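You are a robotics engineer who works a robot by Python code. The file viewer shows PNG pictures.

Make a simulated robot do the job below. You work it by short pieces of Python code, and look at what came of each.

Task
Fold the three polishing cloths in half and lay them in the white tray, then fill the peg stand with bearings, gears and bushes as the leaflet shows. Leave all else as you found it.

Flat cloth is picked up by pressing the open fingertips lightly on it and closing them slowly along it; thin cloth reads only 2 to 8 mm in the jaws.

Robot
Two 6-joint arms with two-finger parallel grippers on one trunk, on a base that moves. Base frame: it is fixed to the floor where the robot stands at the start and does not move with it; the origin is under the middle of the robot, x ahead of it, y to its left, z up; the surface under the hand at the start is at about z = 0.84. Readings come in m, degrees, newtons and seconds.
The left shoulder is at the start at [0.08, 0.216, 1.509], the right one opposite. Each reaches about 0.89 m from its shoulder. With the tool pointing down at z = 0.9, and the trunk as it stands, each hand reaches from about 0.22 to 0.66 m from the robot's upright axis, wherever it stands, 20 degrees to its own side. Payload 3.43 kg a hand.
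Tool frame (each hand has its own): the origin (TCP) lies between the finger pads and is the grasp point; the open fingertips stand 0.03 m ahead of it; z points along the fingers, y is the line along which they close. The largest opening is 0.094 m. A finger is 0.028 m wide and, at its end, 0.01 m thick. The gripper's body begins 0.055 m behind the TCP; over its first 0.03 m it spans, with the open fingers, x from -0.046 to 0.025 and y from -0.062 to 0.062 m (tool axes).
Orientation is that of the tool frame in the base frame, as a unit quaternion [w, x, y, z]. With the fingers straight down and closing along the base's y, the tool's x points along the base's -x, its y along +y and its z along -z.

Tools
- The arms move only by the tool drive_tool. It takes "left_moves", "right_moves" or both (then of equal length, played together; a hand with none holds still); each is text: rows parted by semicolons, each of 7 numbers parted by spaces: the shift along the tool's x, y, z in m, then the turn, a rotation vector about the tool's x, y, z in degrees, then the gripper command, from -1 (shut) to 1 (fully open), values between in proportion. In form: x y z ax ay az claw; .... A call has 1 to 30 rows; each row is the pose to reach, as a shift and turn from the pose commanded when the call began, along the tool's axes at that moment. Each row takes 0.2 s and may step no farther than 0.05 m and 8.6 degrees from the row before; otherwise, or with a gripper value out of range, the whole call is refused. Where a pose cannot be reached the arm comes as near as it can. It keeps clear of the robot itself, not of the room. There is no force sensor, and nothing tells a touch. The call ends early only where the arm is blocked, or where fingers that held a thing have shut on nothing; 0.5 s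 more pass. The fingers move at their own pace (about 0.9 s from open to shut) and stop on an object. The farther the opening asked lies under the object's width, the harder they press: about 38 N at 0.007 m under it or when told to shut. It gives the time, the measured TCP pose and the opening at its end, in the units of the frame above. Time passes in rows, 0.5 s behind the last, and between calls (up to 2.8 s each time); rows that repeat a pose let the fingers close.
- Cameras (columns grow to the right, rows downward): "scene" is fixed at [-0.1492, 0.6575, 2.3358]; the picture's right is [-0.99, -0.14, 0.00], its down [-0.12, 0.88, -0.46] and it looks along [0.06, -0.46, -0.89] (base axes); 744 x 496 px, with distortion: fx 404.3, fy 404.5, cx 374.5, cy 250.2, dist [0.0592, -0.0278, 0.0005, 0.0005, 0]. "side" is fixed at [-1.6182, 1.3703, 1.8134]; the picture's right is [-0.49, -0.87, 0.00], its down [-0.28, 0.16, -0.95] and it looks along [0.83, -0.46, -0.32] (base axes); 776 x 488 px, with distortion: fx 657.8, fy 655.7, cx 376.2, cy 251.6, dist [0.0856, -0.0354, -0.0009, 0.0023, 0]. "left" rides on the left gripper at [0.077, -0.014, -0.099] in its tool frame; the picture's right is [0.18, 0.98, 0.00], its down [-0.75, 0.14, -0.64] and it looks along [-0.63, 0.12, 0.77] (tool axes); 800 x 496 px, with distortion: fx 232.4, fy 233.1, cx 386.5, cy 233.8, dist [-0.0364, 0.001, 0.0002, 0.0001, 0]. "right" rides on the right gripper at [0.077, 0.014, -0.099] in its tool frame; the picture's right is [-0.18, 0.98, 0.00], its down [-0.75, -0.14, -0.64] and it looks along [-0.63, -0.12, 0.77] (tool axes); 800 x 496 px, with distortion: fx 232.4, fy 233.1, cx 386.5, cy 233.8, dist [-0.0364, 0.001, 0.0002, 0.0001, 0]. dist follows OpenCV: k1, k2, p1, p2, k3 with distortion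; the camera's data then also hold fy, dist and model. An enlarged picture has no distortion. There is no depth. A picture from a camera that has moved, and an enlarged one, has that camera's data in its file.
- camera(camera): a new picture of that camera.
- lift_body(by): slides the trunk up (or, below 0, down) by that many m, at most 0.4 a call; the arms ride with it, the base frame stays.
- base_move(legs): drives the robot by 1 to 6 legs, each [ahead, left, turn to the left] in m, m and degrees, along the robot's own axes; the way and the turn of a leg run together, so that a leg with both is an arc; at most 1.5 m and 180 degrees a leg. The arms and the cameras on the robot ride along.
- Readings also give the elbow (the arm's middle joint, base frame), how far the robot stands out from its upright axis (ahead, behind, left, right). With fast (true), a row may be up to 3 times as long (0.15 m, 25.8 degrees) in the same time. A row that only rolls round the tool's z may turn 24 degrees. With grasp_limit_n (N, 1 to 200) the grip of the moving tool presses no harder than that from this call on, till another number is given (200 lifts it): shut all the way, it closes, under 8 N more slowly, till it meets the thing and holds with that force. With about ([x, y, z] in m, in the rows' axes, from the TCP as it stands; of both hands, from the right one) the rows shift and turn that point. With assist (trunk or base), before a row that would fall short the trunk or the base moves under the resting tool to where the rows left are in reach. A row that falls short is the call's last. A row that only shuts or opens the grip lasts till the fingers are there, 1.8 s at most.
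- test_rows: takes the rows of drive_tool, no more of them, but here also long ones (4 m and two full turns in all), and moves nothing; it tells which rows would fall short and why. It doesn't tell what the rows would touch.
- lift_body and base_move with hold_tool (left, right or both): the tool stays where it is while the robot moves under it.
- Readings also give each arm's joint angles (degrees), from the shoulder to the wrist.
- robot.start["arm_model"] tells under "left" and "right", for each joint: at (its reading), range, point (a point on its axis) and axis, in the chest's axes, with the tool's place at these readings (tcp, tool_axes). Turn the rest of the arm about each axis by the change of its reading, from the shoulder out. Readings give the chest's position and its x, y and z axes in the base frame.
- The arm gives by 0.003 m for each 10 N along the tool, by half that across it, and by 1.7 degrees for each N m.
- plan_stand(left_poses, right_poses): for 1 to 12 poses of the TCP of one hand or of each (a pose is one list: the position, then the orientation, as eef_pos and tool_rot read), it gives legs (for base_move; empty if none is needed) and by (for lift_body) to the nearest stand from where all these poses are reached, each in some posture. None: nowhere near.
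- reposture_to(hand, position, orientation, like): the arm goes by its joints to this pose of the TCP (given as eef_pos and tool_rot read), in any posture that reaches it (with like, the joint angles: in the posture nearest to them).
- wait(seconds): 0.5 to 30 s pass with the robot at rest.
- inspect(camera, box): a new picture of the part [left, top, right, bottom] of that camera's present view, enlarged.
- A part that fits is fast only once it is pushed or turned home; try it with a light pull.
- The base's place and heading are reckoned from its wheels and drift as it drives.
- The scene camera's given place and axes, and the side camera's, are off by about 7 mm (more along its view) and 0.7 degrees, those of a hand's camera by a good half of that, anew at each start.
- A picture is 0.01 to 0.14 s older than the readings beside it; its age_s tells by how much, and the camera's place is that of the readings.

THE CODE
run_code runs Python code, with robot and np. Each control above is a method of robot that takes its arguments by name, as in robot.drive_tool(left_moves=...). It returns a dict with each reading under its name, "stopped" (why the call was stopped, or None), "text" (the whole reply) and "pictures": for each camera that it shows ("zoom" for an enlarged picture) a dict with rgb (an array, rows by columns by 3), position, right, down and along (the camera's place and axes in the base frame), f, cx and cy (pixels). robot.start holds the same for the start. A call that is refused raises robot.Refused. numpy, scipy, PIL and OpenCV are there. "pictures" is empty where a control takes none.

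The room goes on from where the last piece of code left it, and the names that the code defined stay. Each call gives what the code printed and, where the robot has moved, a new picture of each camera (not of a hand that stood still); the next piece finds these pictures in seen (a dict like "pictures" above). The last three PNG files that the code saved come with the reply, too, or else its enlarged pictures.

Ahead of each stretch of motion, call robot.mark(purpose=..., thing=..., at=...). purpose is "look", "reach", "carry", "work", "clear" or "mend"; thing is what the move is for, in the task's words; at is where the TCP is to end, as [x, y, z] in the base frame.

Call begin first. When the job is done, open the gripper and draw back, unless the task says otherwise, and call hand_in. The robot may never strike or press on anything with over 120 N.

Request:
begin()

```text
The code runs in /workdir/runs/start0.
t: 0.0
left_eef_pos: [0.5777, 0.2758, 0.9948]
left_tool_rot: [0.0, 0.0, 1.0, 0.0]
left_width: 0.0941
left_joint angles: [6.9, 24.0, 0.0, 74.0, 0.1, -98.0, -7.0]
left_elbow: [0.26, 0.237, 1.193]
right_eef_pos: [0.4642, -0.2258, 1.0439]
right_tool_rot: [0.0, 0.0, 1.0, 0.0]
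right_width: 0.0941
right_joint angles: [1.5, 6.7, 0.0, 107.5, 0.0, -114.1, -1.5]
right_elbow: [0.159, -0.218, 1.153]
trunk travel left (down, up): [-0.84, 0.0]
robot x, y, heading: [-0.0003, -0.0012, 0.3]
stands out: [0.62, 0.33, 0.34, 0.3]
chest position: [0.0004, -0.0, 1.5084]
chest axes: [[1.0, 0.0, -0.0002], [0.0, 1.0, 0.0], [0.0002, 0.0, 1.0]]
at 0 s; pictures: scene, right, left, side
```

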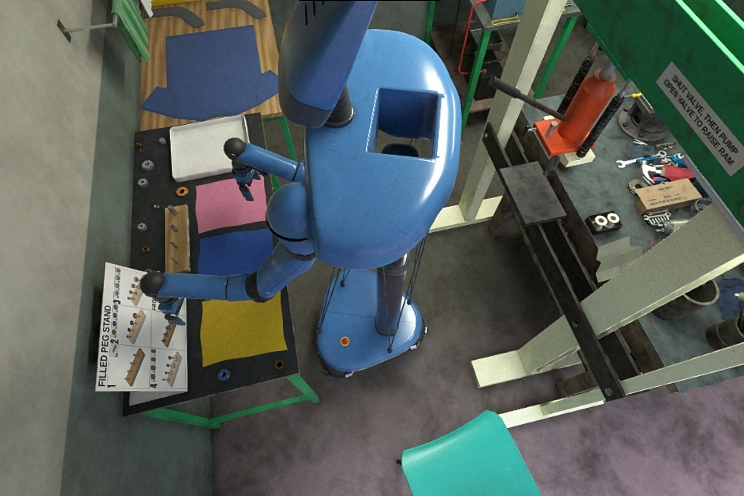

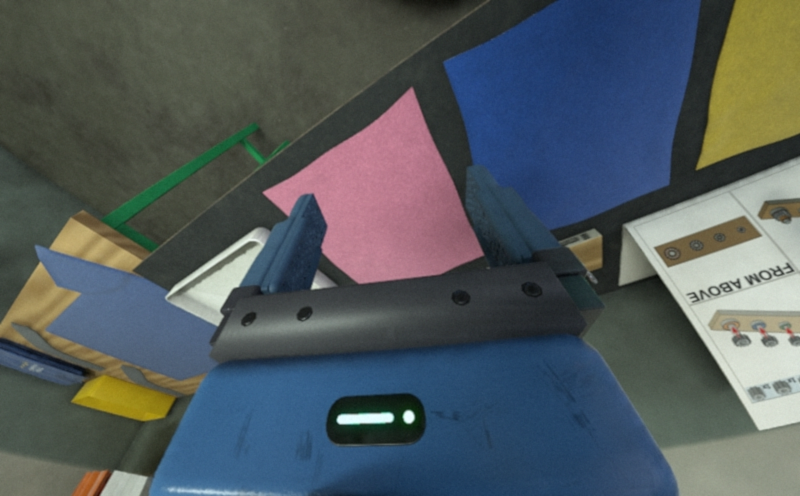

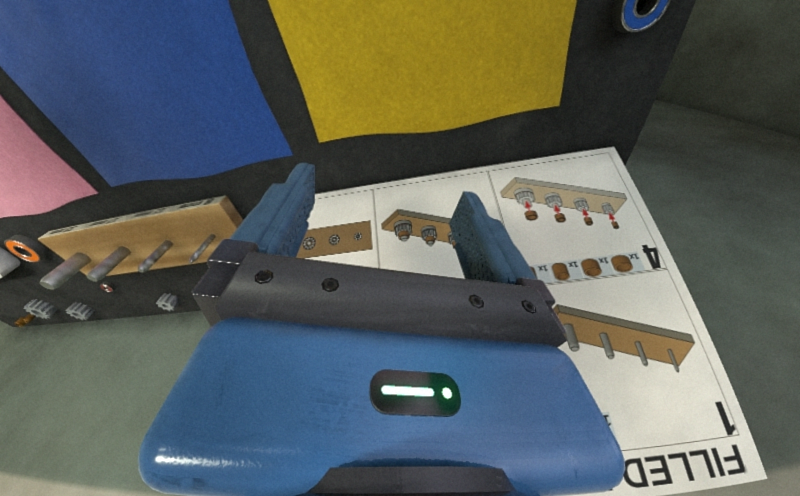

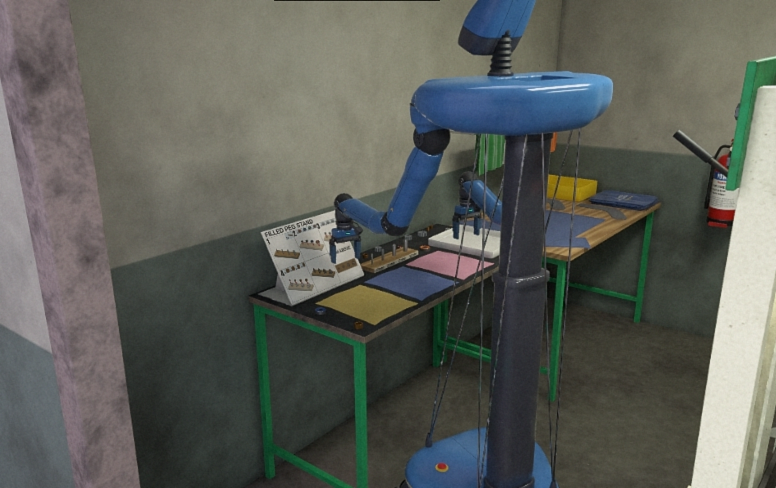

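```python
import numpy as np, cv2
from PIL import Image
print(robot.start.keys())
for k,v in robot.start.items():
    if k not in('pictures','text'): print(k, v)
print({k:(v.keys()) for k,v in robot.start['pictures'].items()})
r=robot.inspect(camera='scene', box=[85,255,205,400])
Image.fromarray(r['pictures']['zoom']['rgb']).save('a.png')
print(r['text'])
r=robot.inspect(camera='side', box=[250,200,400,320])
Image.fromarray(r['pictures']['zoom']['rgb']).save('b.png')
r=robot.inspect(camera='scene', box=[120,110,290,280])
Image.fromarray(r['pictures']['zoom']['rgb']).save('c.png')
```

```text
dict_keys(['stopped', 'text', 't', 'left_eef_pos', 'left_tool_rot', 'left_width', 'left_joint angles', 'left_elbow', 'right_eef_pos', 'right_tool_rot', 'right_width', 'right_joint angles', 'right_elbow', 'trunk travel left (down, up)', 'robot x, y, heading', 'stands out', 'chest position', 'chest axes', 'pictures', 'arm_model'])
stopped None
t 0.0
left_eef_pos [0.5777, 0.2758, 0.9948]
left_tool_rot [0.0, 0.0, 1.0, 0.0]
left_width 0.0941
left_joint angles [6.9, 24.0, 0.0, 74.0, 0.1, -98.0, -7.0]
left_elbow [0.26, 0.237, 1.193]
right_eef_pos [0.4642, -0.2258, 1.0439]
right_tool_rot [0.0, 0.0, 1.0, 0.0]
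right_width 0.0941
right_joint angles [1.5, 6.7, 0.0, 107.5, 0.0, -114.1, -1.5]
right_elbow [0.159, -0.218, 1.153]
trunk travel left (down, up) [-0.84, 0.0]
robot x, y, heading [-0.0003, -0.0012, 0.3]
stands out [0.62, 0.33, 0.34, 0.3]
chest position [0.0004, -0.0, 1.5084]
chest axes [[1.0, 0.0, -0.0002], [0.0, 1.0, 0.0], [0.0002, 0.0, 1.0]]
arm_model {'left': {'at': [6.91, 24.03, 0.0, 73.97, 0.05, -97.96, -6.96], 'range': [[-107.0, 107.0], [-66.0, 124.0], [0.0, 0.0], [2.0, 147.0], [-164.0, 164.0], [-115.0, 115.0], [-172.0, 172.0]], 'point': [[0.0796, 0.2156, 0.1021], [0.0796, 0.2156, 0.0002], [0.1236, 0.2209, -0.0991], [0.2598, 0.2375, -0.3157], [0.3648, 0.2502, -0.3382], [0.5771, 0.2759, -0.3081], [0.5771, 0.2759, -0.3781]], 'axis': [[-0.0002, 0.0, 1.0], [0.1204, -0.9927, 0.0], [0.0, 0.0, 0.0], [0.1204, -0.9927, 0.0], [-0.983, -0.1192, -0.1394], [0.1203, -0.9927, 0.0009], [-0.0009, 0.0008, 1.0]], 'slides': [False, False, False, False, False, False, False], 'tcp': [0.5773, 0.2758, -0.5131], 'tool_axes': [[-1.0, 0.0009, -0.0009], [0.0009, 1.0, -0.0008], [0.0009, -0.0008, -1.0]]}, 'right': {'at': [1.51, 6.7, 0.0, 107.47, -0.01, -114.11, -1.5], 'range': [[-107.0, 107.0], [-66.0, 124.0], [0.0, 0.0], [2.0, 147.0], [-164.0, 164.0], [-115.0, 115.0], [-172.0, 172.0]], 'point': [[0.0796, -0.2156, 0.1021], [0.0796, -0.2156, 0.0002], [0.0923, -0.216, -0.1078], [0.1587, -0.2177, -0.3554], [0.2666, -0.2206, -0.3475], [0.4635, -0.2258, -0.2591], [0.4636, -0.2258, -0.3291]], 'axis': [[0.0002, 0.0, -1.0], [-0.0264, -0.9997, 0.0], [0.0, 0.0, 0.0], [-0.0264, -0.9997, 0.0], [0.912, -0.024, 0.4096], [-0.0264, -0.9997, 0.0001], [0.0012, -0.0002, -1.0]], 'slides': [False, False, False, False, False, False, False], 'tcp': [0.4637, -0.2258, -0.4641], 'tool_axes': [[-1.0, 0.0003, -0.0012], [0.0003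, 1.0, -0.0002], [0.0012, -0.0002, -1.0]]}}
{'scene': dict_keys(['position', 'right', 'down', 'along', 'f', 'cx', 'cy', 'fy', 'dist', 'model', 'age_s', 'rgb']), 'right': dict_keys(['position', 'right', 'down', 'along', 'f', 'cx', 'cy', 'fy', 'dist', 'model', 'age_s', 'rgb']), 'left': dict_keys(['position', 'right', 'down', 'along', 'f', 'cx', 'cy', 'fy', 'dist', 'model', 'age_s', 'rgb']), 'side': dict_keys(['position', 'right', 'down', 'along', 'f', 'cx', 'cy', 'fy', 'dist', 'model', 'age_s', 'rgb'])}
3.50 times; it has an f, cx and cy of its own
at 0 s; pictures: a.png, b.png, c.png
```

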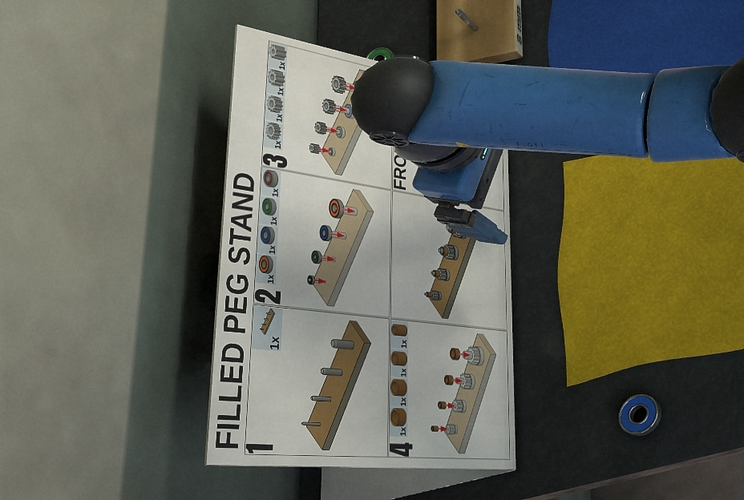

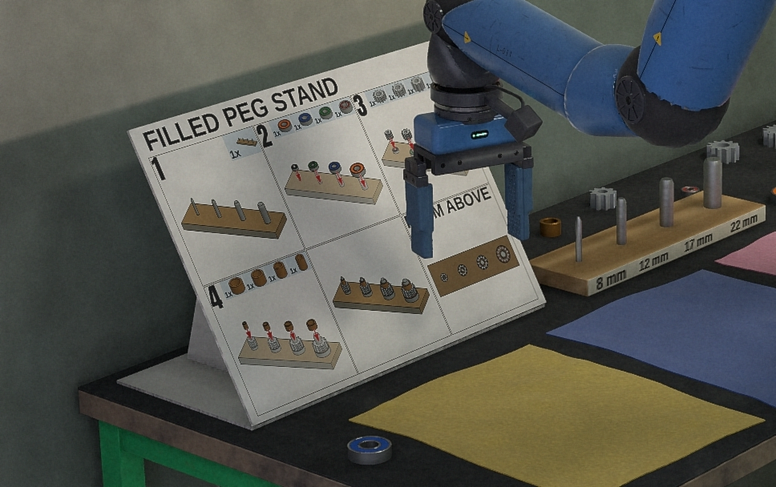

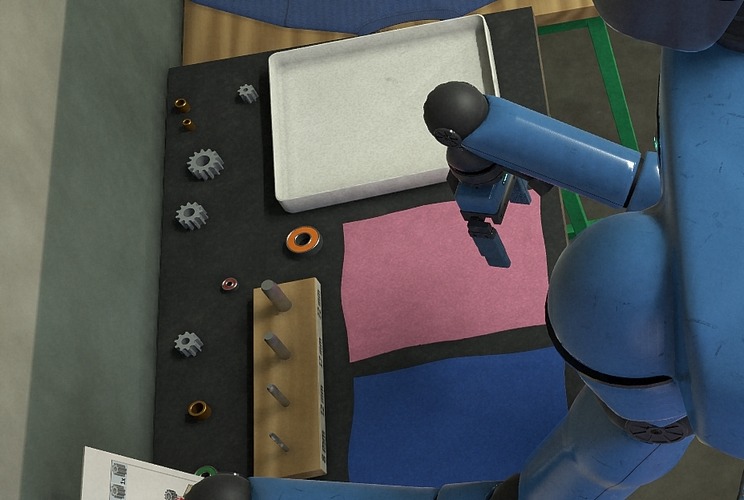

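```python
def zoom(cam,box,name,rot=0):
    r=robot.inspect(camera=cam, box=box)
    p=r['pictures']['zoom']
    im=Image.fromarray(p['rgb'])
    if rot: im=im.rotate(rot,expand=True)
    im.save(name)
    return p
z1=zoom('scene',[100,260,160,340],'a.png',-90)
z2=zoom('scene',[130,320,195,395],'b.png',-90)
z3=zoom('side',[270,210,350,270],'c.png')
```

```text
at 0 s; pictures: a.png, b.png, c.png
```

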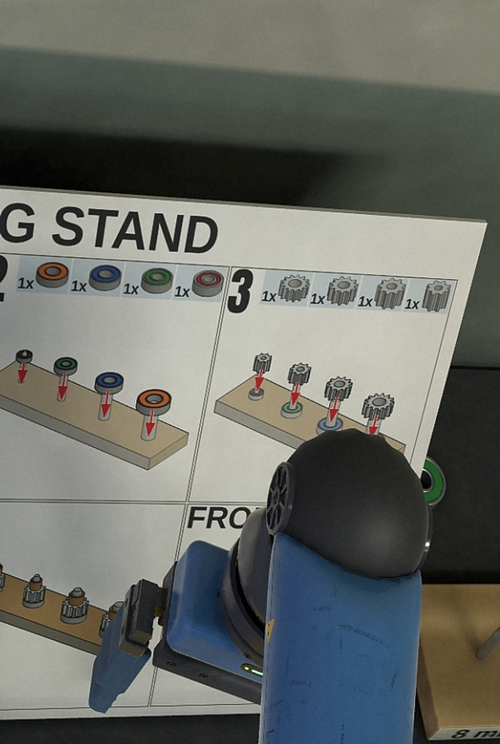

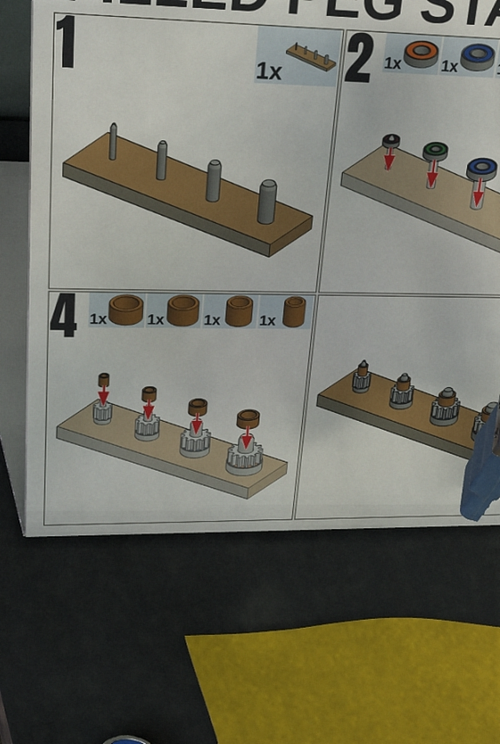

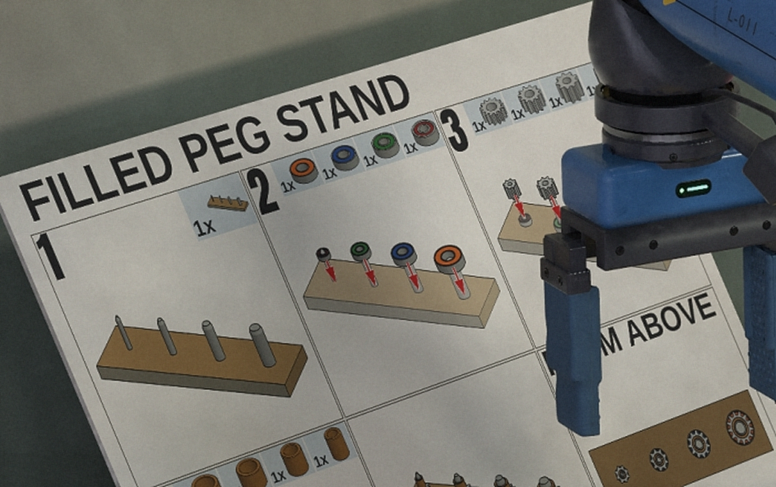

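```python
z1=zoom('left',[480,140,720,300],'a.png',180)
z2=zoom('right',[620,160,800,430],'b.png',180)
z3=zoom('left',[0,170,260,340],'c.png',180)
```

```text
at 0 s; pictures: a.png, b.png, c.png
```

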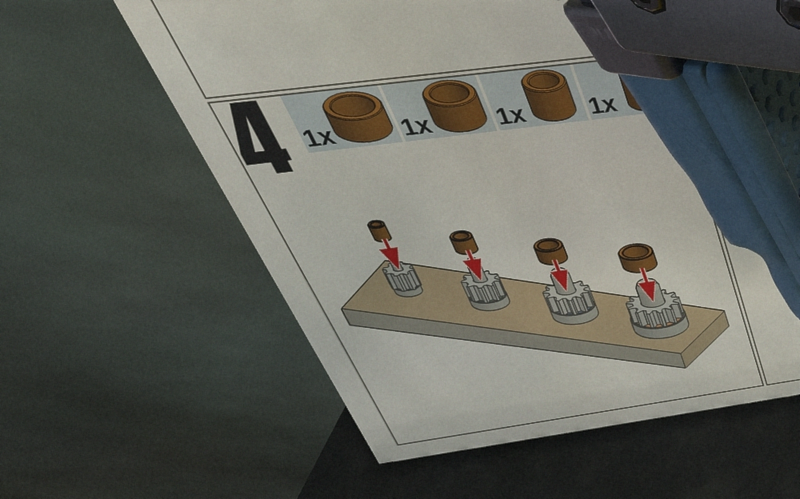

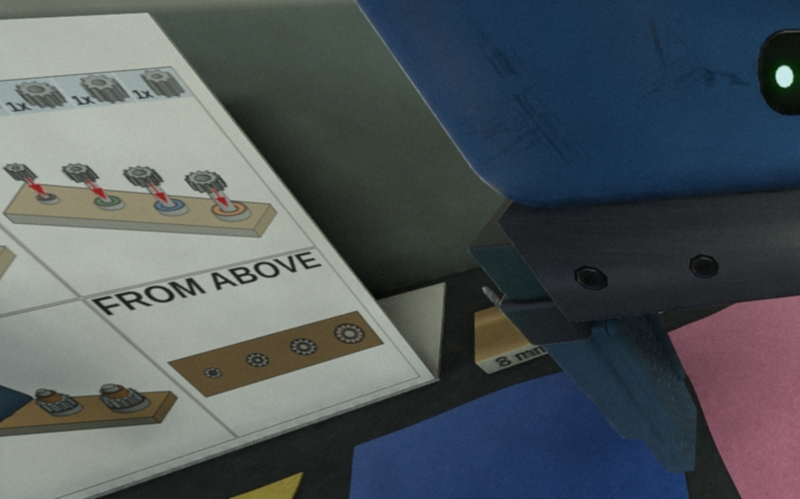

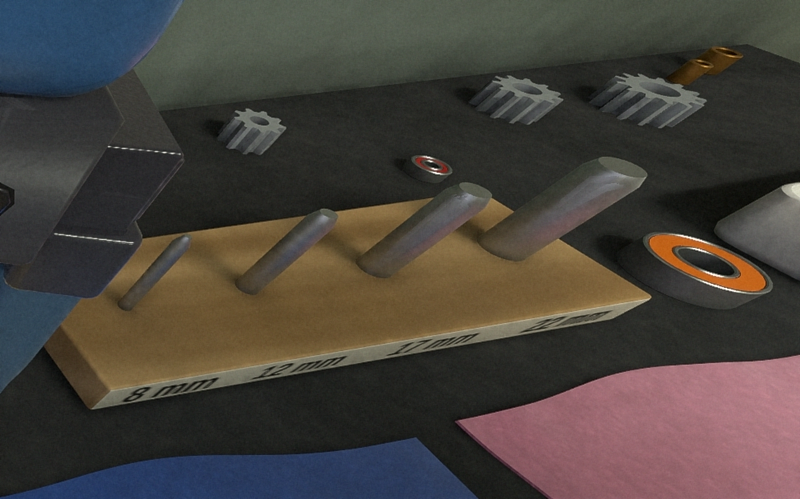

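```python
from scipy.spatial.transform import Rotation as Rot
def camK(p):
    return np.array([[p['f'],0,p['cx']],[0,p.get('fy',p['f']) or p['f'],p['cy']],[0,0,1.]])
def camR(p):
    return np.array([p['right'],p['down'],p['along']],float)  # rows
def ray(p,uv):
    uv=np.array(uv,float).reshape(-1,1,2)
    d=p.get('dist',None)
    d=np.array(d,float) if d is not None else np.zeros(5)
    n=cv2.undistortPointsIter(uv,camK(p),d,None,None,(cv2.TERM_CRITERIA_COUNT|cv2.TERM_CRITERIA_EPS,50,1e-9)).reshape(-1,2)
    v=np.c_[n,np.ones(len(n))]@camR(p)
    return v/np.linalg.norm(v,axis=1,keepdims=True)
def onz(p,uv,z):
    v=ray(p,uv); o=np.array(p['position'],float)
    t=(z-o[2])/v[:,2]
    r=o+v*t[:,None]
    return r[0] if len(r)==1 else r
def proj(p,X):
    X=np.array(X,float).reshape(-1,3)
    Xc=(X-np.array(p['position']))@camR(p).T
    d=p.get('dist',None)
    d=np.array(d,float) if d is not None else np.zeros(5)
    uv,_=cv2.projectPoints(Xc,np.zeros(3),np.zeros(3),camK(p),d)
    uv=uv.reshape(-1,2)
    return uv[0] if len(uv)==1 else uv
def tri(obs):
    A=np.zeros((3,3));b=np.zeros(3)
    L=[]
    for p,uv in obs:
        v=ray(p,uv)[0];o=np.array(p['position'],float)
        M=np.eye(3)-np.outer(v,v);A+=M;b+=M@o;L.append((M,o))
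    X=np.linalg.solve(A,b)
    return X,[np.linalg.norm(M@(X-o)) for M,o in L]
S0=robot.start['pictures']
for k,v in S0.items(): print(k,{a:b for a,b in v.items() if a!='rgb'})
zs1=zoom('scene',[125,125,225,215],'a.png')
print({a:b for a,b in zs1.items() if a!='rgb'})
zs2=zoom('scene',[125,195,225,285],'b.png')
zs3=zoom('scene',[185,310,305,400],'c.png')
```

```text
scene {'position': array([-0.1492,  0.6575,  2.3358]), 'right': array([-0.9903, -0.1389,  0.    ]), 'down': array([-0.1233,  0.8794, -0.4599]), 'along': array([ 0.0639, -0.4554, -0.888 ]), 'f': 404.3, 'cx': 374.5, 'cy': 250.2, 'fy': 404.5, 'dist': array([ 0.0592, -0.0278,  0.0005,  0.0005,  0.    ]), 'model': 'radial', 'age_s': 0.064}
right {'position': array([ 0.3879, -0.2104,  1.1434]), 'right': array([0.1836, 0.983 , 0.0018]), 'down': array([ 0.7526, -0.1417,  0.6431]), 'along': array([ 0.6324, -0.1167, -0.7658]), 'f': 232.4, 'cx': 386.5, 'cy': 233.8, 'fy': 233.1, 'dist': array([-0.0364,  0.001 ,  0.0002,  0.0001,  0.    ]), 'model': 'radial', 'age_s': 0.042}
left {'position': array([0.5009, 0.2621, 1.0954]), 'right': array([-1.838e-01,  9.830e-01,  4.000e-04]), 'down': array([0.7528, 0.1405, 0.6431]), 'along': array([ 0.6321,  0.1186, -0.7658]), 'f': 232.4, 'cx': 386.5, 'cy': 233.8, 'fy': 233.1, 'dist': array([-0.0364,  0.001 ,  0.0002,  0.0001,  0.    ]), 'model': 'radial', 'age_s': 0.041}
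side {'position': array([-1.6182,  1.3703,  1.8134]), 'right': array([-0.4905, -0.8715,  0.    ]), 'down': array([-0.2787,  0.1569, -0.9475]), 'along': array([ 0.8257, -0.4647, -0.3199]), 'f': 657.8, 'cx': 376.2, 'cy': 251.6, 'fy': 655.7, 'dist': array([ 0.0856, -0.0354, -0.0009,  0.0023,  0.    ]), 'model': 'radial', 'age_s': 0.085}
{'position': array([-0.1492,  0.6575,  2.3358]), 'right': array([-0.9903, -0.1389,  0.    ]), 'down': array([-0.1233,  0.8794, -0.4599]), 'along': array([ 0.0639, -0.4554, -0.888 ]), 'f': 2269.8, 'cx': 1475.4, 'cy': 694.6, 'age_s': 0.064}
at 0 s; pictures: a.png, b.png, c.png
```

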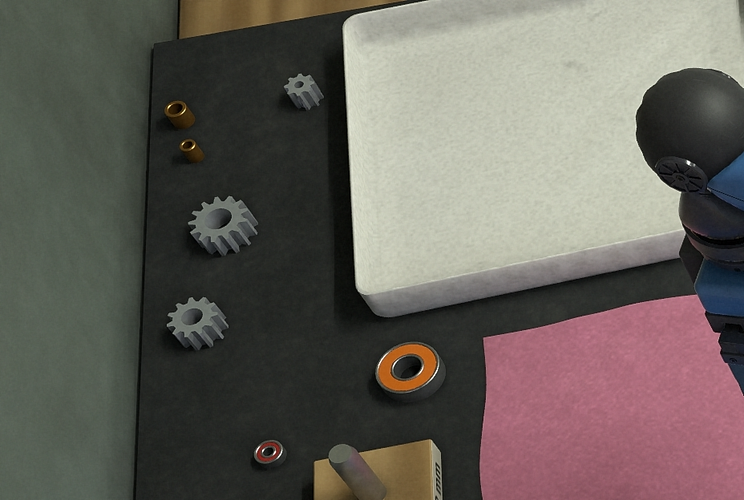

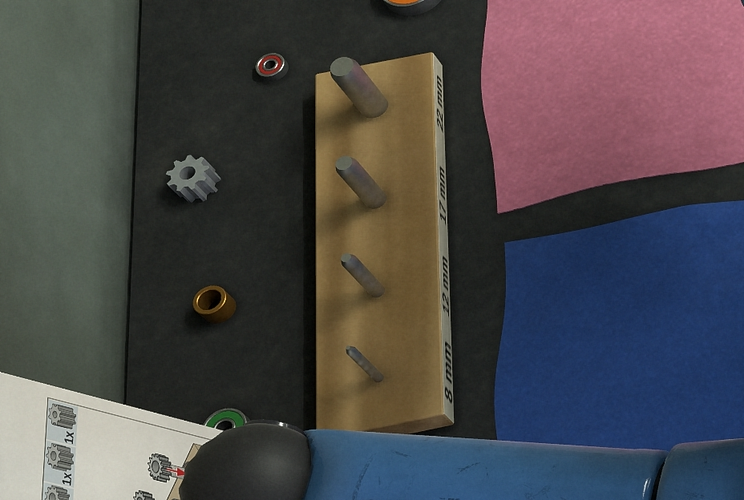

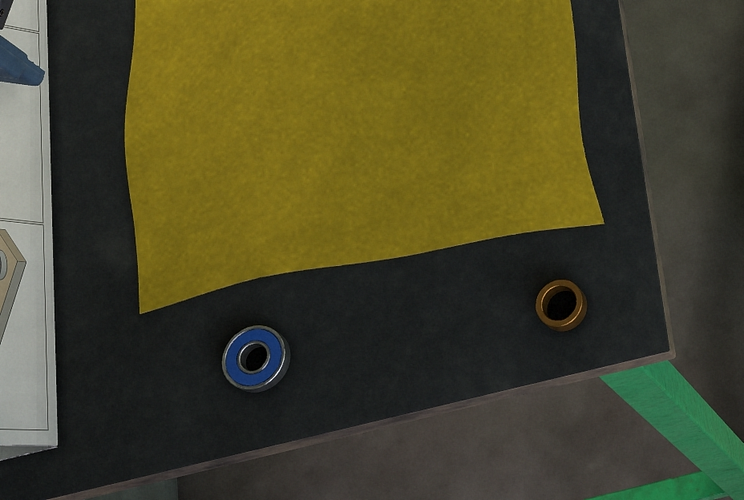

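```python
L0,R0,SC,SD=S0['left'],S0['right'],S0['scene'],S0['side']
print(tri([(zs3,(141,313)),(L0,(560,105))]))
print(tri([(zs2,(505,242)),(L0,(111,187))]))
print(tri([(zs2,(498,212)),(L0,(98,194))]))
print(tri([(zs2,(498,212)),(R0,(485,256))]))
print(tri([(L0,(98,194)),(R0,(485,256))]))
print(tri([(L0,(292,155)),(R0,(668,185))]))
print(tri([(L0,(319,142)),(R0,(697,169))]))
for n,p,uv in [('yFL',zs3,(141,313)),('yNL',zs3,(604,224)),('bFR',zs2,(505,242)),('pFL',zs2,(498,212)),('pFR',zs1,(484,338))]:
    print(n,onz(p,uv,0.84))
for n,p,uv in [('yFL',L0,(560,105)),('yFR',L0,(319,142)),('bFL',L0,(292,155)),('bFR',L0,(111,187)),('pFL',L0,(98,194)),('pFL',R0,(485,256)),('pNL',R0,(412,86)),('pNR',R0,(263,191)),('bNR',R0,(444,62)),('bFL',R0,(668,185)),('yFR',R0,(697,169))]:
    print(n,onz(p,uv,0.84))
zs4=zoom('scene',[160,100,300,240],'a.png')
zs5=zoom('scene',[180,200,320,340],'b.png')
zd1=zoom('side',[300,215,520,345],'c.png')
```

```text
(array([0.50990841, 0.44230047, 0.83443546]), [np.float64(0.005473466897645398), np.float64(0.005473466897645483)])
(array([ 0.69608937, -0.06310348,  0.83854362]), [np.float64(0.00385389786767142), np.float64(0.0038538978676712927)])
(array([ 0.70978208, -0.08691658,  0.83945737]), [np.float64(0.004083711236162172), np.float64(0.00408371123616225)])
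(array([ 0.70742814, -0.08783287,  0.8480161 ]), [np.float64(0.006824504789376549), np.float64(0.006824504789376591)])
(array([ 0.71682175, -0.08752469,  0.84277615]), [np.float64(0.0038181330394013407), np.float64(0.0038181330394012622)])
(array([0.61670265, 0.17703766, 0.8452322 ]), [np.float64(0.0013809411687804036), np.float64(0.001380941168780391)])
(array([0.59575058, 0.20699869, 0.84624598]), [np.float64(0.0004918103344741082), np.float64(0.0004918103344740835)])
yFL [0.50199624 0.44122631 0.84      ]
yNL [0.21849776 0.34325872 0.84      ]
bFR [ 0.69100884 -0.06263292  0.84      ]
pFL [ 0.70497714 -0.08699025  0.84      ]
pFR [ 0.7966243  -0.31963904  0.84      ]
yFL [0.51443405 0.44174907 0.84      ]
yFR [0.59759848 0.20575065 0.84      ]
bFL [0.61759888 0.17571366 0.84      ]
bFR [ 0.69953794 -0.06218692  0.84      ]
pFL [ 0.71422613 -0.08715484  0.84      ]
pFL [ 0.72558921 -0.08566284  0.84      ]
pNL [ 0.43110741 -0.18877147  0.84      ]
pNR [ 0.52269154 -0.4223095   0.84      ]
bNR [ 0.41485454 -0.15240153  0.84      ]
bFL [0.62244102 0.18443392 0.84      ]
yFR [0.60070931 0.2159519  0.84      ]
at 0 s; pictures: a.png, b.png, c.png
```

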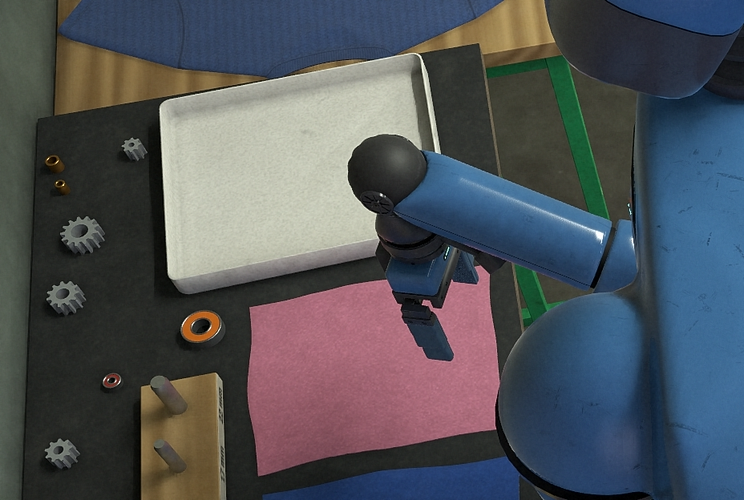

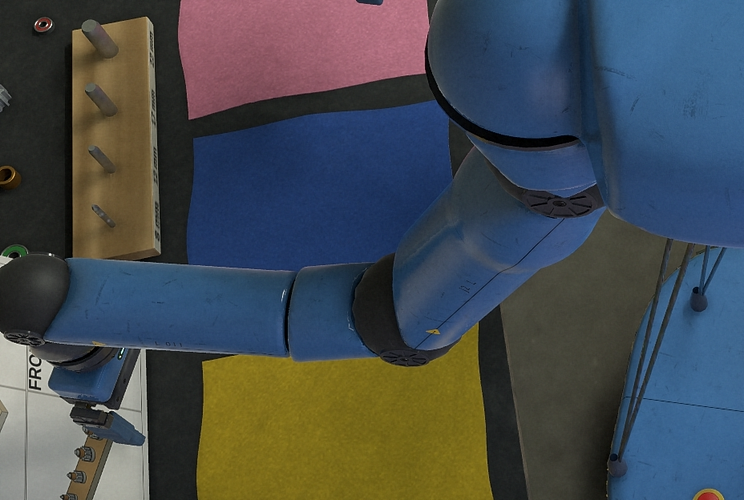

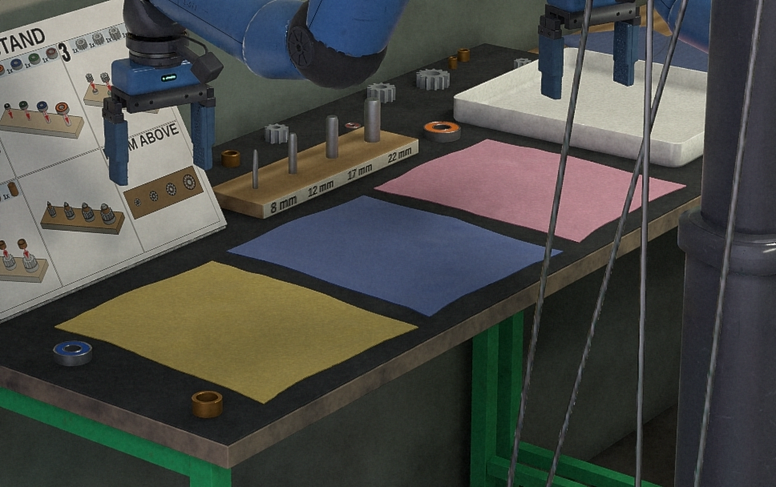

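```python
def ortho(p,x0,x1,y0,y1,z,res=0.001,grid=0.1):
    xs=np.arange(x1,x0,-res); ys=np.arange(y1,y0,-res)
    X,Y=np.meshgrid(xs,ys,indexing='ij')
    P=np.c_[X.ravel(),Y.ravel(),np.full(X.size,z)]
    uv=proj(p,P).reshape(X.shape+(2,)).astype(np.float32)
    front=((P-np.array(p['position']))@np.array(p['along'])>0.01).reshape(X.shape)
    im=cv2.remap(p['rgb'],uv[...,0],uv[...,1],cv2.INTER_CUBIC)
    im[~front]=0
    im=np.ascontiguousarray(im)
    if grid:
        for x in np.arange(np.ceil(x0/grid)*grid,x1,grid):
            r=int(round((x1-x)/res)); cv2.line(im,(0,r),(im.shape[1],r),(255,255,255),1); cv2.putText(im,'%.2f'%x,(2,r-2),0,0.4,(255,255,0),1)
        for y in np.arange(np.ceil(y0/grid)*grid,y1,grid):
            c=int(round((y1-y)/res)); cv2.line(im,(c,0),(c,im.shape[0]),(255,255,255),1); cv2.putText(im,'%.2f'%y,(c+2,12),0,0.4,(255,255,0),1)
    return im
zb=robot.inspect(camera='scene',box=[90,100,330,420])['pictures']['zoom']
Image.fromarray(ortho(zb,0.0,1.25,-0.85,0.75,0.84,0.0015)).save('a.png')
for n,uv in [('trayFR',(160,99)),('trayNR',(423,52)),('trayFL',(170,281))]:
    print(n,onz(zs4,uv,0.875))
print('tray FL bottom',onz(zs4,(182,293),0.84))
for n,uv in [('tabFR',(38,119)),('tabNR',(479,44))]: print(n,onz(zs4,uv,0.84))
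print('tabNL',onz(zs3,(672,352),0.84), onz(zd1,(230,445),0.84))
parts={'bush12':(zs1,(176,108),.86),'bush8':(zs1,(188,145),.86),'gear8':(zs1,(299,85),.86),'gear22':(zs1,(218,218),.86),'gear17':(zs1,(192,316),.86),
'brg22':(zs1,(407,367),.854),'brg8':(zs1,(269,451),.847),'gear12':(zs2,(188,173),.86),'bush17':(zs2,(210,299),.86),'brg12':(zs2,(226,422),.85),'brg17':(zs3,(253,356),.852),'bush22':(zs3,(559,306),.86)}
for n,(p,uv,z) in parts.items(): print(n,onz(p,uv,z).round(3))
for n,uv in [('p22',(372,105)),('p17',(372,198)),('p12',(375,290)),('p8',(378,378))]: print(n,onz(zs2,uv,0.86).round(3))
```

```text
trayFR [ 1.00921629 -0.60887756  0.875     ]
trayNR [ 0.68536426 -0.74059429  0.875     ]
trayFL [ 0.88665903 -0.32181987  0.875     ]
tray FL bottom [ 0.88961786 -0.32935925  0.84      ]
tabFR [ 1.18769172 -0.58153012  0.84      ]
tabNR [ 0.6319921  -0.79977894  0.84      ]
tabNL [0.15574131 0.41752005 0.84      ] [0.13594101 0.42598936 0.84      ]
bush12 [ 1.122 -0.5    0.86 ]
bush8 [ 1.096 -0.463  0.86 ]
gear8 [ 1.029 -0.539  0.86 ]
gear22 [ 1.041 -0.393  0.86 ]
gear17 [ 1.023 -0.295  0.86 ]
brg22 [ 0.839 -0.275  0.854]
brg8 [ 0.922 -0.187  0.847]
gear12 [ 0.937 -0.077  0.86 ]
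bush17 [0.878 0.023 0.86 ]
brg12 [0.835 0.113 0.85 ]
brg17 [0.417 0.459 0.852]
bush22 [0.23  0.403 0.86 ]
p22 [ 0.821 -0.155  0.86 ]
p17 [ 0.791 -0.076  0.86 ]
p12 [ 0.761 -0.001  0.86 ]
p8 [0.733 0.068 0.86 ]
at 0 s; pictures: a.png
```

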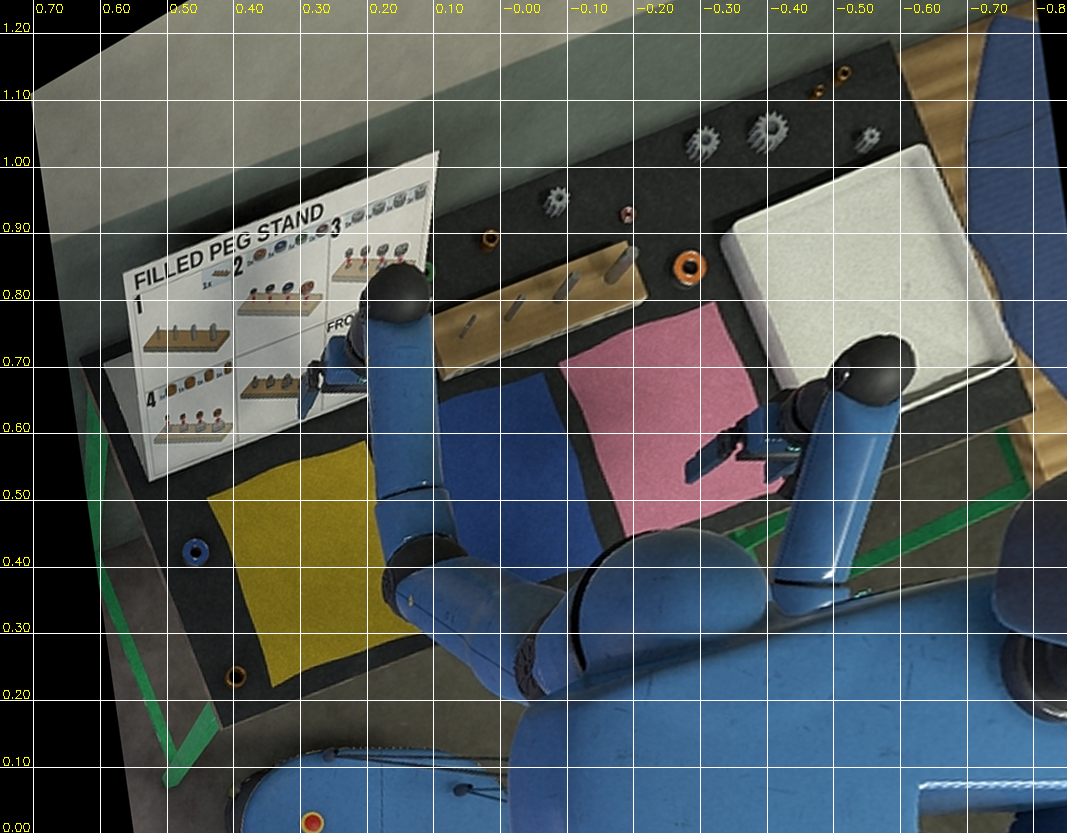

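```python
zf=zoom('scene',[270,150,570,400],'a.png')
zg=zoom('side',[330,300,690,488],'b.png')
Image.fromarray(ortho(SC,-1.0,1.2,-1.4,0.9,0.05,0.0025,0.2)).save('c.png')
```

```text
at 0 s; pictures: a.png, b.png, c.png
```

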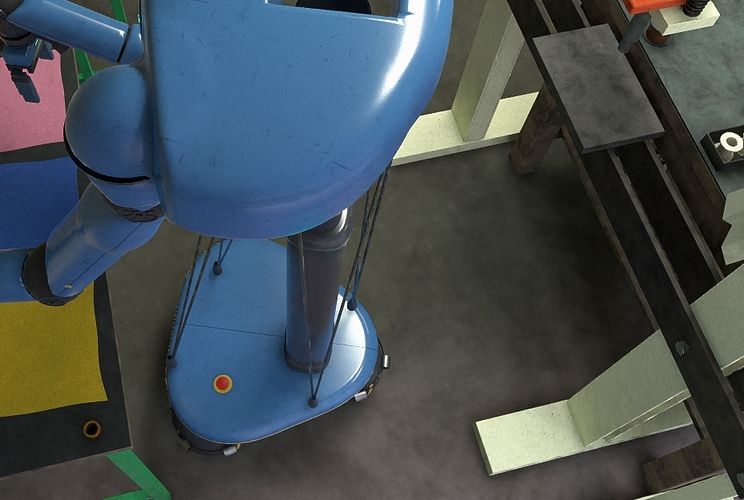

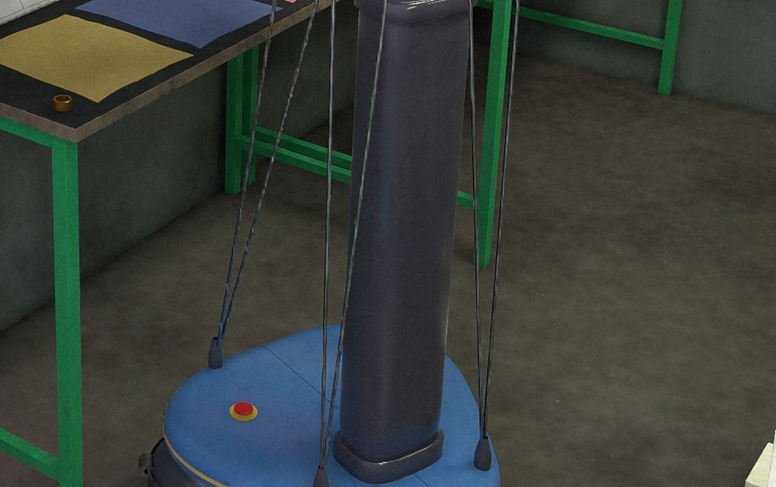

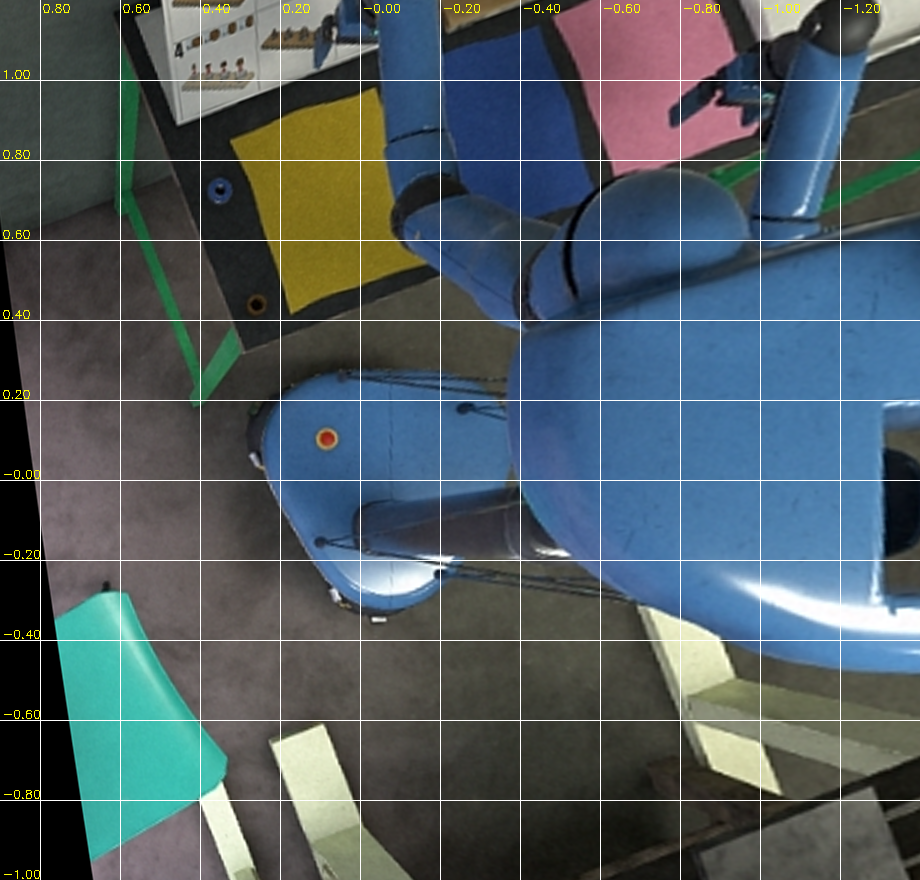

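```python
print('anchor L front',tri([(zf,(171,362)),(zg,(216,352))]))
print('anchor L rear',tri([(zf,(314,402)),(zg,(321,478))]))
print('anchor R rear',tri([(zf,(352,305)),(zg,(483,452))]))
print('estop',tri([(zf,(223,382)),(zg,(243,408))]))
TH=np.radians(21.4)
U=np.array([np.cos(TH),np.sin(TH),0]);V=np.array([-np.sin(TH),np.cos(TH),0]);Z=np.array([0,0,1.])
def T(u,v,z): return u*U+v*V+z*Z
def toT(p): p=np.asarray(p,float); return np.stack([p@U,p@V,p@Z],-1)
for n,uv in [('legNR',(483,266)),('legFR',(233,193)),('leg2',(665,94))]: print(n,toT(onz(zg,uv,0)))
print('legNL',toT(onz(SC,(316,402),0)))
zh=zoom('side',[400,20,640,300],'a.png')
zi=zoom('side',[230,260,400,488],'b.png')
zj=zoom('scene',[90,340,330,450],'c.png')
```

```text
anchor L front (array([0.21576564, 0.10463448, 0.28502078]), [np.float64(0.002598661972003845), np.float64(0.002598661972003949)])
anchor L rear (array([-0.16053503,  0.15937416,  0.29986106]), [np.float64(0.0023453626174616453), np.float64(0.002345362617461659)])
anchor R rear (array([-0.22970258, -0.11254598,  0.2906095 ]), [np.float64(0.003170634667782892), np.float64(0.003170634667782865)])
estop (array([0.07814971, 0.13604178, 0.26694418]), [np.float64(0.0011132193127303088), np.float64(0.0011132193127302201)])
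legNR [ 0.17931719 -1.00877663  0.        ]
legFR [ 0.83600762 -0.93017575  0.        ]
leg2 [ 0.18044189 -2.25252932  0.        ]
legNL [0.34259405 0.31503812 0.        ]
at 0 s; pictures: a.png, b.png, c.png
```

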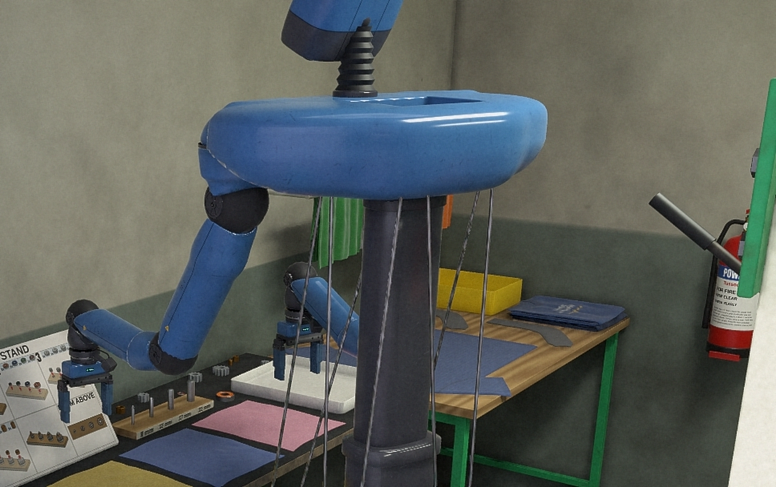

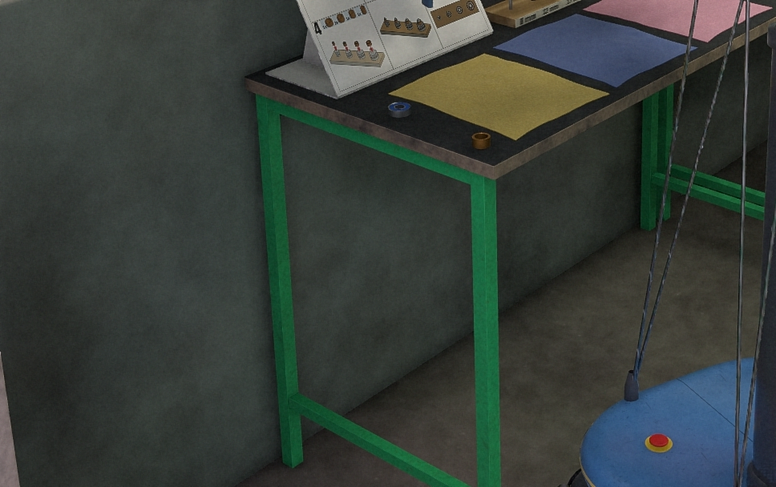

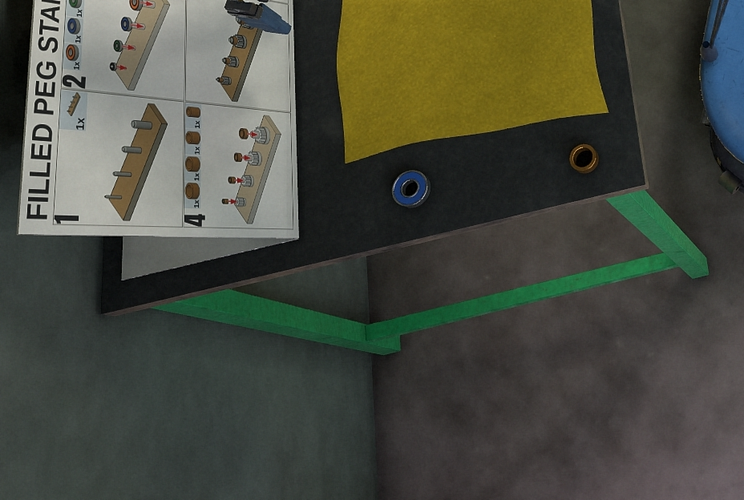

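```python
print('wall',toT(onz(zj,[(368,256),(374,480)],0)))
print('table FL',toT(onz(zj,(102,314),0.84)),'leaflet bottom L',toT(onz(zj,(299,239),0.842)))
print('leaflet bottom R',toT(onz(zd1,(228,228),0.842)))
print('leaflet top R',toT(tri([(SC,(105.5,262)),(R0,(800,160))])[0]))
print('leaflet top L',toT(tri([(SC,(95.5,391)),(SD,(260.5,231))])[0]))
AM=robot.start['arm_model']
def fk(hand,q):
    m=AM[hand]; R=np.eye(3); t=np.zeros(3); pts=[]
    for i in range(7):
        a=np.array(m['axis'][i]); p=np.array(m['point'][i]); pts.append(R@p+t)
        if np.linalg.norm(a)<0.5: continue
        Ri=Rot.from_rotvec(a/np.linalg.norm(a)*np.radians(q[i]-m['at'][i])).as_matrix()
        t=t+R@(p-Ri@p); R=R@Ri
    return R@np.array(m['tcp'])+t, R@np.array(m['tool_axes']).T, pts
from scipy.optimize import least_squares
def ik(hand,p,R,q0=None):
    m=AM[hand]; idx=[0,1,3,4,5,6]
    q0=np.array(m['at'] if q0 is None else q0,float)
    lo=np.array([m['range'][i][0] for i in idx]);hi=np.array([m['range'][i][1] for i in idx])
    def f(x):
        q=np.zeros(7);q[idx]=x
        pp,RR,_=fk(hand,q)
        return np.r_[(pp-p)*1000,Rot.from_matrix(RR@R.T).as_rotvec()*200]
    s=least_squares(f,np.clip(q0[idx],lo+.1,hi-.1),bounds=(lo,hi))
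    q=np.zeros(7);q[idx]=s.x
    return q,np.linalg.norm(s.fun)
def Q2R(q): return Rot.from_quat([q[1],q[2],q[3],q[0]]).as_matrix()
def R2Q(R): q=Rot.from_matrix(R).as_quat(); return [float(q[3]),float(q[0]),float(q[1]),float(q[2])]
RD=np.diag([-1.,1,-1])
def Rz(a): return Rot.from_euler('z',a,degrees=True).as_matrix()
def Ry(a): return Rot.from_euler('y',a,degrees=True).as_matrix()
def Rx(a): return Rot.from_euler('x',a,degrees=True).as_matrix()
def ori(yaw=0,tilt=0,spin=0):
    # table frame: spin about the tool's axis, tilt forward (fingers away from robot), then yaw about vertical
    return Rz(np.degrees(TH)+yaw)@Ry(-tilt)@Rz(spin)@RD
def reach(hand,uvz,R,ru,rv,dz=0,head=0):
    Rb=Rz(np.degrees(TH)+head); c=T(ru,rv,1.5084+dz)
    q,e=ik(hand,Rb.T@(T(*uvz)-c),Rb.T@R)
    el=toT(Rb@fk(hand,q)[2][3]+c)
    return q.round(0),round(e,1),el.round(3)
print(ori(0,30)[:,2])
for dz in (0,-0.1,-0.2):
    print(dz)
    print(reach('left',(0.478,0.208,0.87),ori(0,0,-90),0,0,dz))
    print(reach('right',(0.478,0.008,0.87),ori(0,0,90),0,0,dz))
    print(reach('left',(0.478,0.208,1.06),ori(0,0,-90),0,0,dz))
    print(reach('left',(0.66,-0.68,1.02),ori(0,0,-90),0,-0.62,dz))
    print(reach('left',(0.48,-0.68,0.885),ori(0,30,-90),0,-0.62,dz))
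    print(reach('right',(0.48,-0.88,0.885),ori(0,30,90),0,-0.62,dz))
```

```text
wall [[0.89434297 0.15061897 0.        ]
 [0.9029162  0.50038128 0.        ]]
table FL [0.89323199 0.32996031 0.84      ] leaflet bottom L [0.6820934  0.30054888 0.842     ]
leaflet bottom R [ 0.65309947 -0.08923644  0.842     ]
leaflet top R [ 0.69469236 -0.0559887   1.03459215]
leaflet top L [0.83884682 0.29669356 1.0911042 ]
[ 0.46552791  0.18243839 -0.8660254 ]
0
(array([ -1.,   8.,   0.,  74.,  -0., -82., -89.]), np.float64(0.0), array([0.169, 0.214, 1.155]))
(array([-29.,  19.,   0.,  58.,   0., -78., -61.]), np.float64(0.0), array([ 0.214, -0.14 ,  1.179]))
(array([  -1.,    9.,    0.,  107.,   -0., -115.,  -89.]), np.float64(4.3), array([0.174, 0.214, 1.157]))
(array([-25.,  60.,   0.,  12.,   0., -70., -65.]), np.float64(13.4), array([ 0.38 , -0.547,  1.36 ]))
(array([-43.,  10.,   0.,  69., -23., -58., -38.]), np.float64(0.0), array([ 0.154, -0.473,  1.158]))
(array([   8.,   -7.,    0.,   89.,    5.,  -52., -101.]), np.float64(0.0), array([ 0.072, -0.834,  1.144]))
-0.1
(array([  -1.,    7.,    0.,   94.,   -0., -101.,  -89.]), np.float64(0.0), array([0.159, 0.214, 1.053]))
(array([-29.,  16.,   0.,  81.,   0., -97., -61.]), np.float64(0.0), array([ 0.199, -0.148,  1.071]))
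(array([  -1.,    8.,    0.,  121.,    0., -115.,  -89.]), np.float64(59.5), array([0.166, 0.214, 1.055]))
(array([-25.,  57.,   0.,  37.,   0., -94., -65.]), np.float64(0.0), array([ 0.372, -0.543,  1.24 ]))
(array([-43.,   8.,   0.,  90., -20., -76., -46.]), np.float64(0.0), array([ 0.143, -0.463,  1.055]))
(array([  8.,  -9.,   0., 109.,   4., -70., -99.]), np.float64(0.0), array([ 0.062, -0.833,  1.045]))
-0.2
(array([  -1.,    9.,    0.,  108.,   -0., -115.,  -89.]), np.float64(10.0), array([0.172, 0.214, 0.956]))
(array([ -29.,   19.,    0.,   95.,    0., -114.,  -61.]), np.float64(0.0), array([ 0.212, -0.141,  0.978]))
(array([  -1.,   10.,    0.,  133.,    0., -115.,  -89.]), np.float64(111.7), array([0.176, 0.214, 0.957]))
(array([ -25.,   59.,    0.,   50.,    0., -109.,  -65.]), np.float64(0.0), array([ 0.378, -0.546,  1.155]))
(array([-43.,  11.,   0., 105., -20., -92., -52.]), np.float64(0.0), array([ 0.155, -0.474,  0.959]))
(array([  8.,  -5.,   0., 124.,   4., -89., -97.]), np.float64(0.0), array([ 0.084, -0.836,  0.944]))
at 0 s; pictures: none, as the robot has not moved
```

```python
from scipy.spatial.transform import Slerp
ST=dict(robot.start)
LOG=[]
def upd(r):
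    for k,v in r.items():
        if k not in('pictures',): ST[k]=v
    return r
def pose(h): return np.array(ST[h+'_eef_pos'],float),Q2R(ST[h+'_tool_rot'])
GR={'left':1.0,'right':1.0}
def g_of(w): return float(np.clip(w/0.094*2-1,-1,1))
def bez(P,s):
    P=[np.array(p,float) for p in P]
    while len(P)>1: P=[(1-s)*a+s*b for a,b in zip(P[:-1],P[1:])]
    return P[0]
def curve(P,R0,R1,g0,g1,rs=(0,1),gs=(0,1)):
    rv=Rot.from_matrix(R0.T@R1).as_rotvec()
    def f(s):
        a=np.clip((s-rs[0])/(rs[1]-rs[0]),0,1); b=np.clip((s-gs[0])/(gs[1]-gs[0]),0,1)
        return bez(P,s),R0@Rot.from_rotvec(rv*a).as_matrix(),g0+(g1-g0)*b
    return f
def sample(fs,step=0.04,ang=8.0,ease=(1,1),nmin=1):
    ss=np.linspace(0,1,201); c=np.zeros(200)
    for f in fs:
        ps=[f(s) for s in ss]
        d=np.array([max(np.linalg.norm(b[0]-a[0])/step,np.degrees(Rot.from_matrix(a[1].T@b[1]).magnitude())/ang) for a,b in zip(ps[:-1],ps[1:])])
        c=np.maximum(c,d)
    C=np.r_[0,np.cumsum(c+1e-9)]; tot=C[-1]
    n=max(nmin,1)
    while True:
        w=np.ones(n)
        if n>=3:
            if ease[0]: w[0]=0.55
            if ease[1]: w[-1]=0.4; w[-2]=min(w[-2],0.8)
        if w.sum()>=tot: break
        n+=1
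    s=np.interp(np.cumsum(w)/w.sum()*tot,C,ss)
    return [[f(x) for x in s] for f in fs]
def rows_txt(h,seq,start=None):
    p0,R0=start if start is not None else pose(h)
    out=[]
    for p,R,g in seq:
        d=R0.T@(p-p0); a=np.degrees(Rot.from_matrix(R0.T@R).as_rotvec())
        out.append('%.5f %.5f %.5f %.3f %.3f %.3f %.4f'%(*d,*a,g))
    return '; '.join(out)
CMD={}
def drive(L=None,R=None,test=False,use_cmd=False,**kw):
    a={}
    for h,seq in (('left',L),('right',R)):
        if seq is not None: a[h+'_moves']=rows_txt(h,seq,CMD[h] if use_cmd else None)
    if test:
        r=robot.test_rows(**a); print(r['text']); return r
    r=upd(robot.drive_tool(**a,**kw))
    for h,seq in (('left',L),('right',R)):
        if seq is not None:
            GR[h]=seq[-1][2]; CMD[h]=(seq[-1][0].copy(),seq[-1][1].copy())
            p,Rm=pose(h)
            print(h,'T',toT(p).round(4),'err mm',(toT(p-seq[-1][0])*1000).round(1),'ang %.2f'%np.degrees(Rot.from_matrix(Rm.T@seq[-1][1]).magnitude()),'w',ST[h+'_width'],'q',ST[h+'_joint angles'])
    print('t',r['t'],'stopped',r['stopped'],'chest z',ST['chest position'][2])
    return r
print('bNL',toT(onz(zd1,(430,316),0.84)),'bNR',toT(onz(zd1,(567,251),0.84)),'bFL',toT(onz(zd1,(227,251),0.84)),'bFR',toT(onz(zd1,(365,196),0.84)))
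print(toT(np.array([[0.617,0.177,.84],[0.700,-0.062,.84],[0.415,-0.152,.84]])))
```

```text
bNL [ 0.31730652 -0.02697097  0.84      ] bNR [ 0.30671737 -0.28261273  0.84      ] bFL [ 0.6092891  -0.03559315  0.84      ] bFR [ 0.59794175 -0.28373621  0.84      ]
[[ 0.63904463 -0.0603321   0.84      ]
 [ 0.62911671 -0.31313921  0.84      ]
 [ 0.33092689 -0.29294435  0.84      ]]
at 0 s; pictures: none, as the robot has not moved
```

```python
pl=T(0.490,-0.079,0.945); pr=T(0.482,-0.275,0.945)
(p0,Rl),(p1,Rr)=pose('left'),pose('right')
fl=curve([p0,pl+0.04*Z,pl],Rl,ori(-2.3,0,-90),1,g_of(0.05))
fr=curve([p1,pr+0.05*Z,pr],Rr,ori(-2.3,0,90),1,g_of(0.05))
A,B=sample([fl,fr]); print(len(A))
drive(A,B,test=True)
```

```text
15
every row is in reach
at 0 s; pictures: scene, side
```

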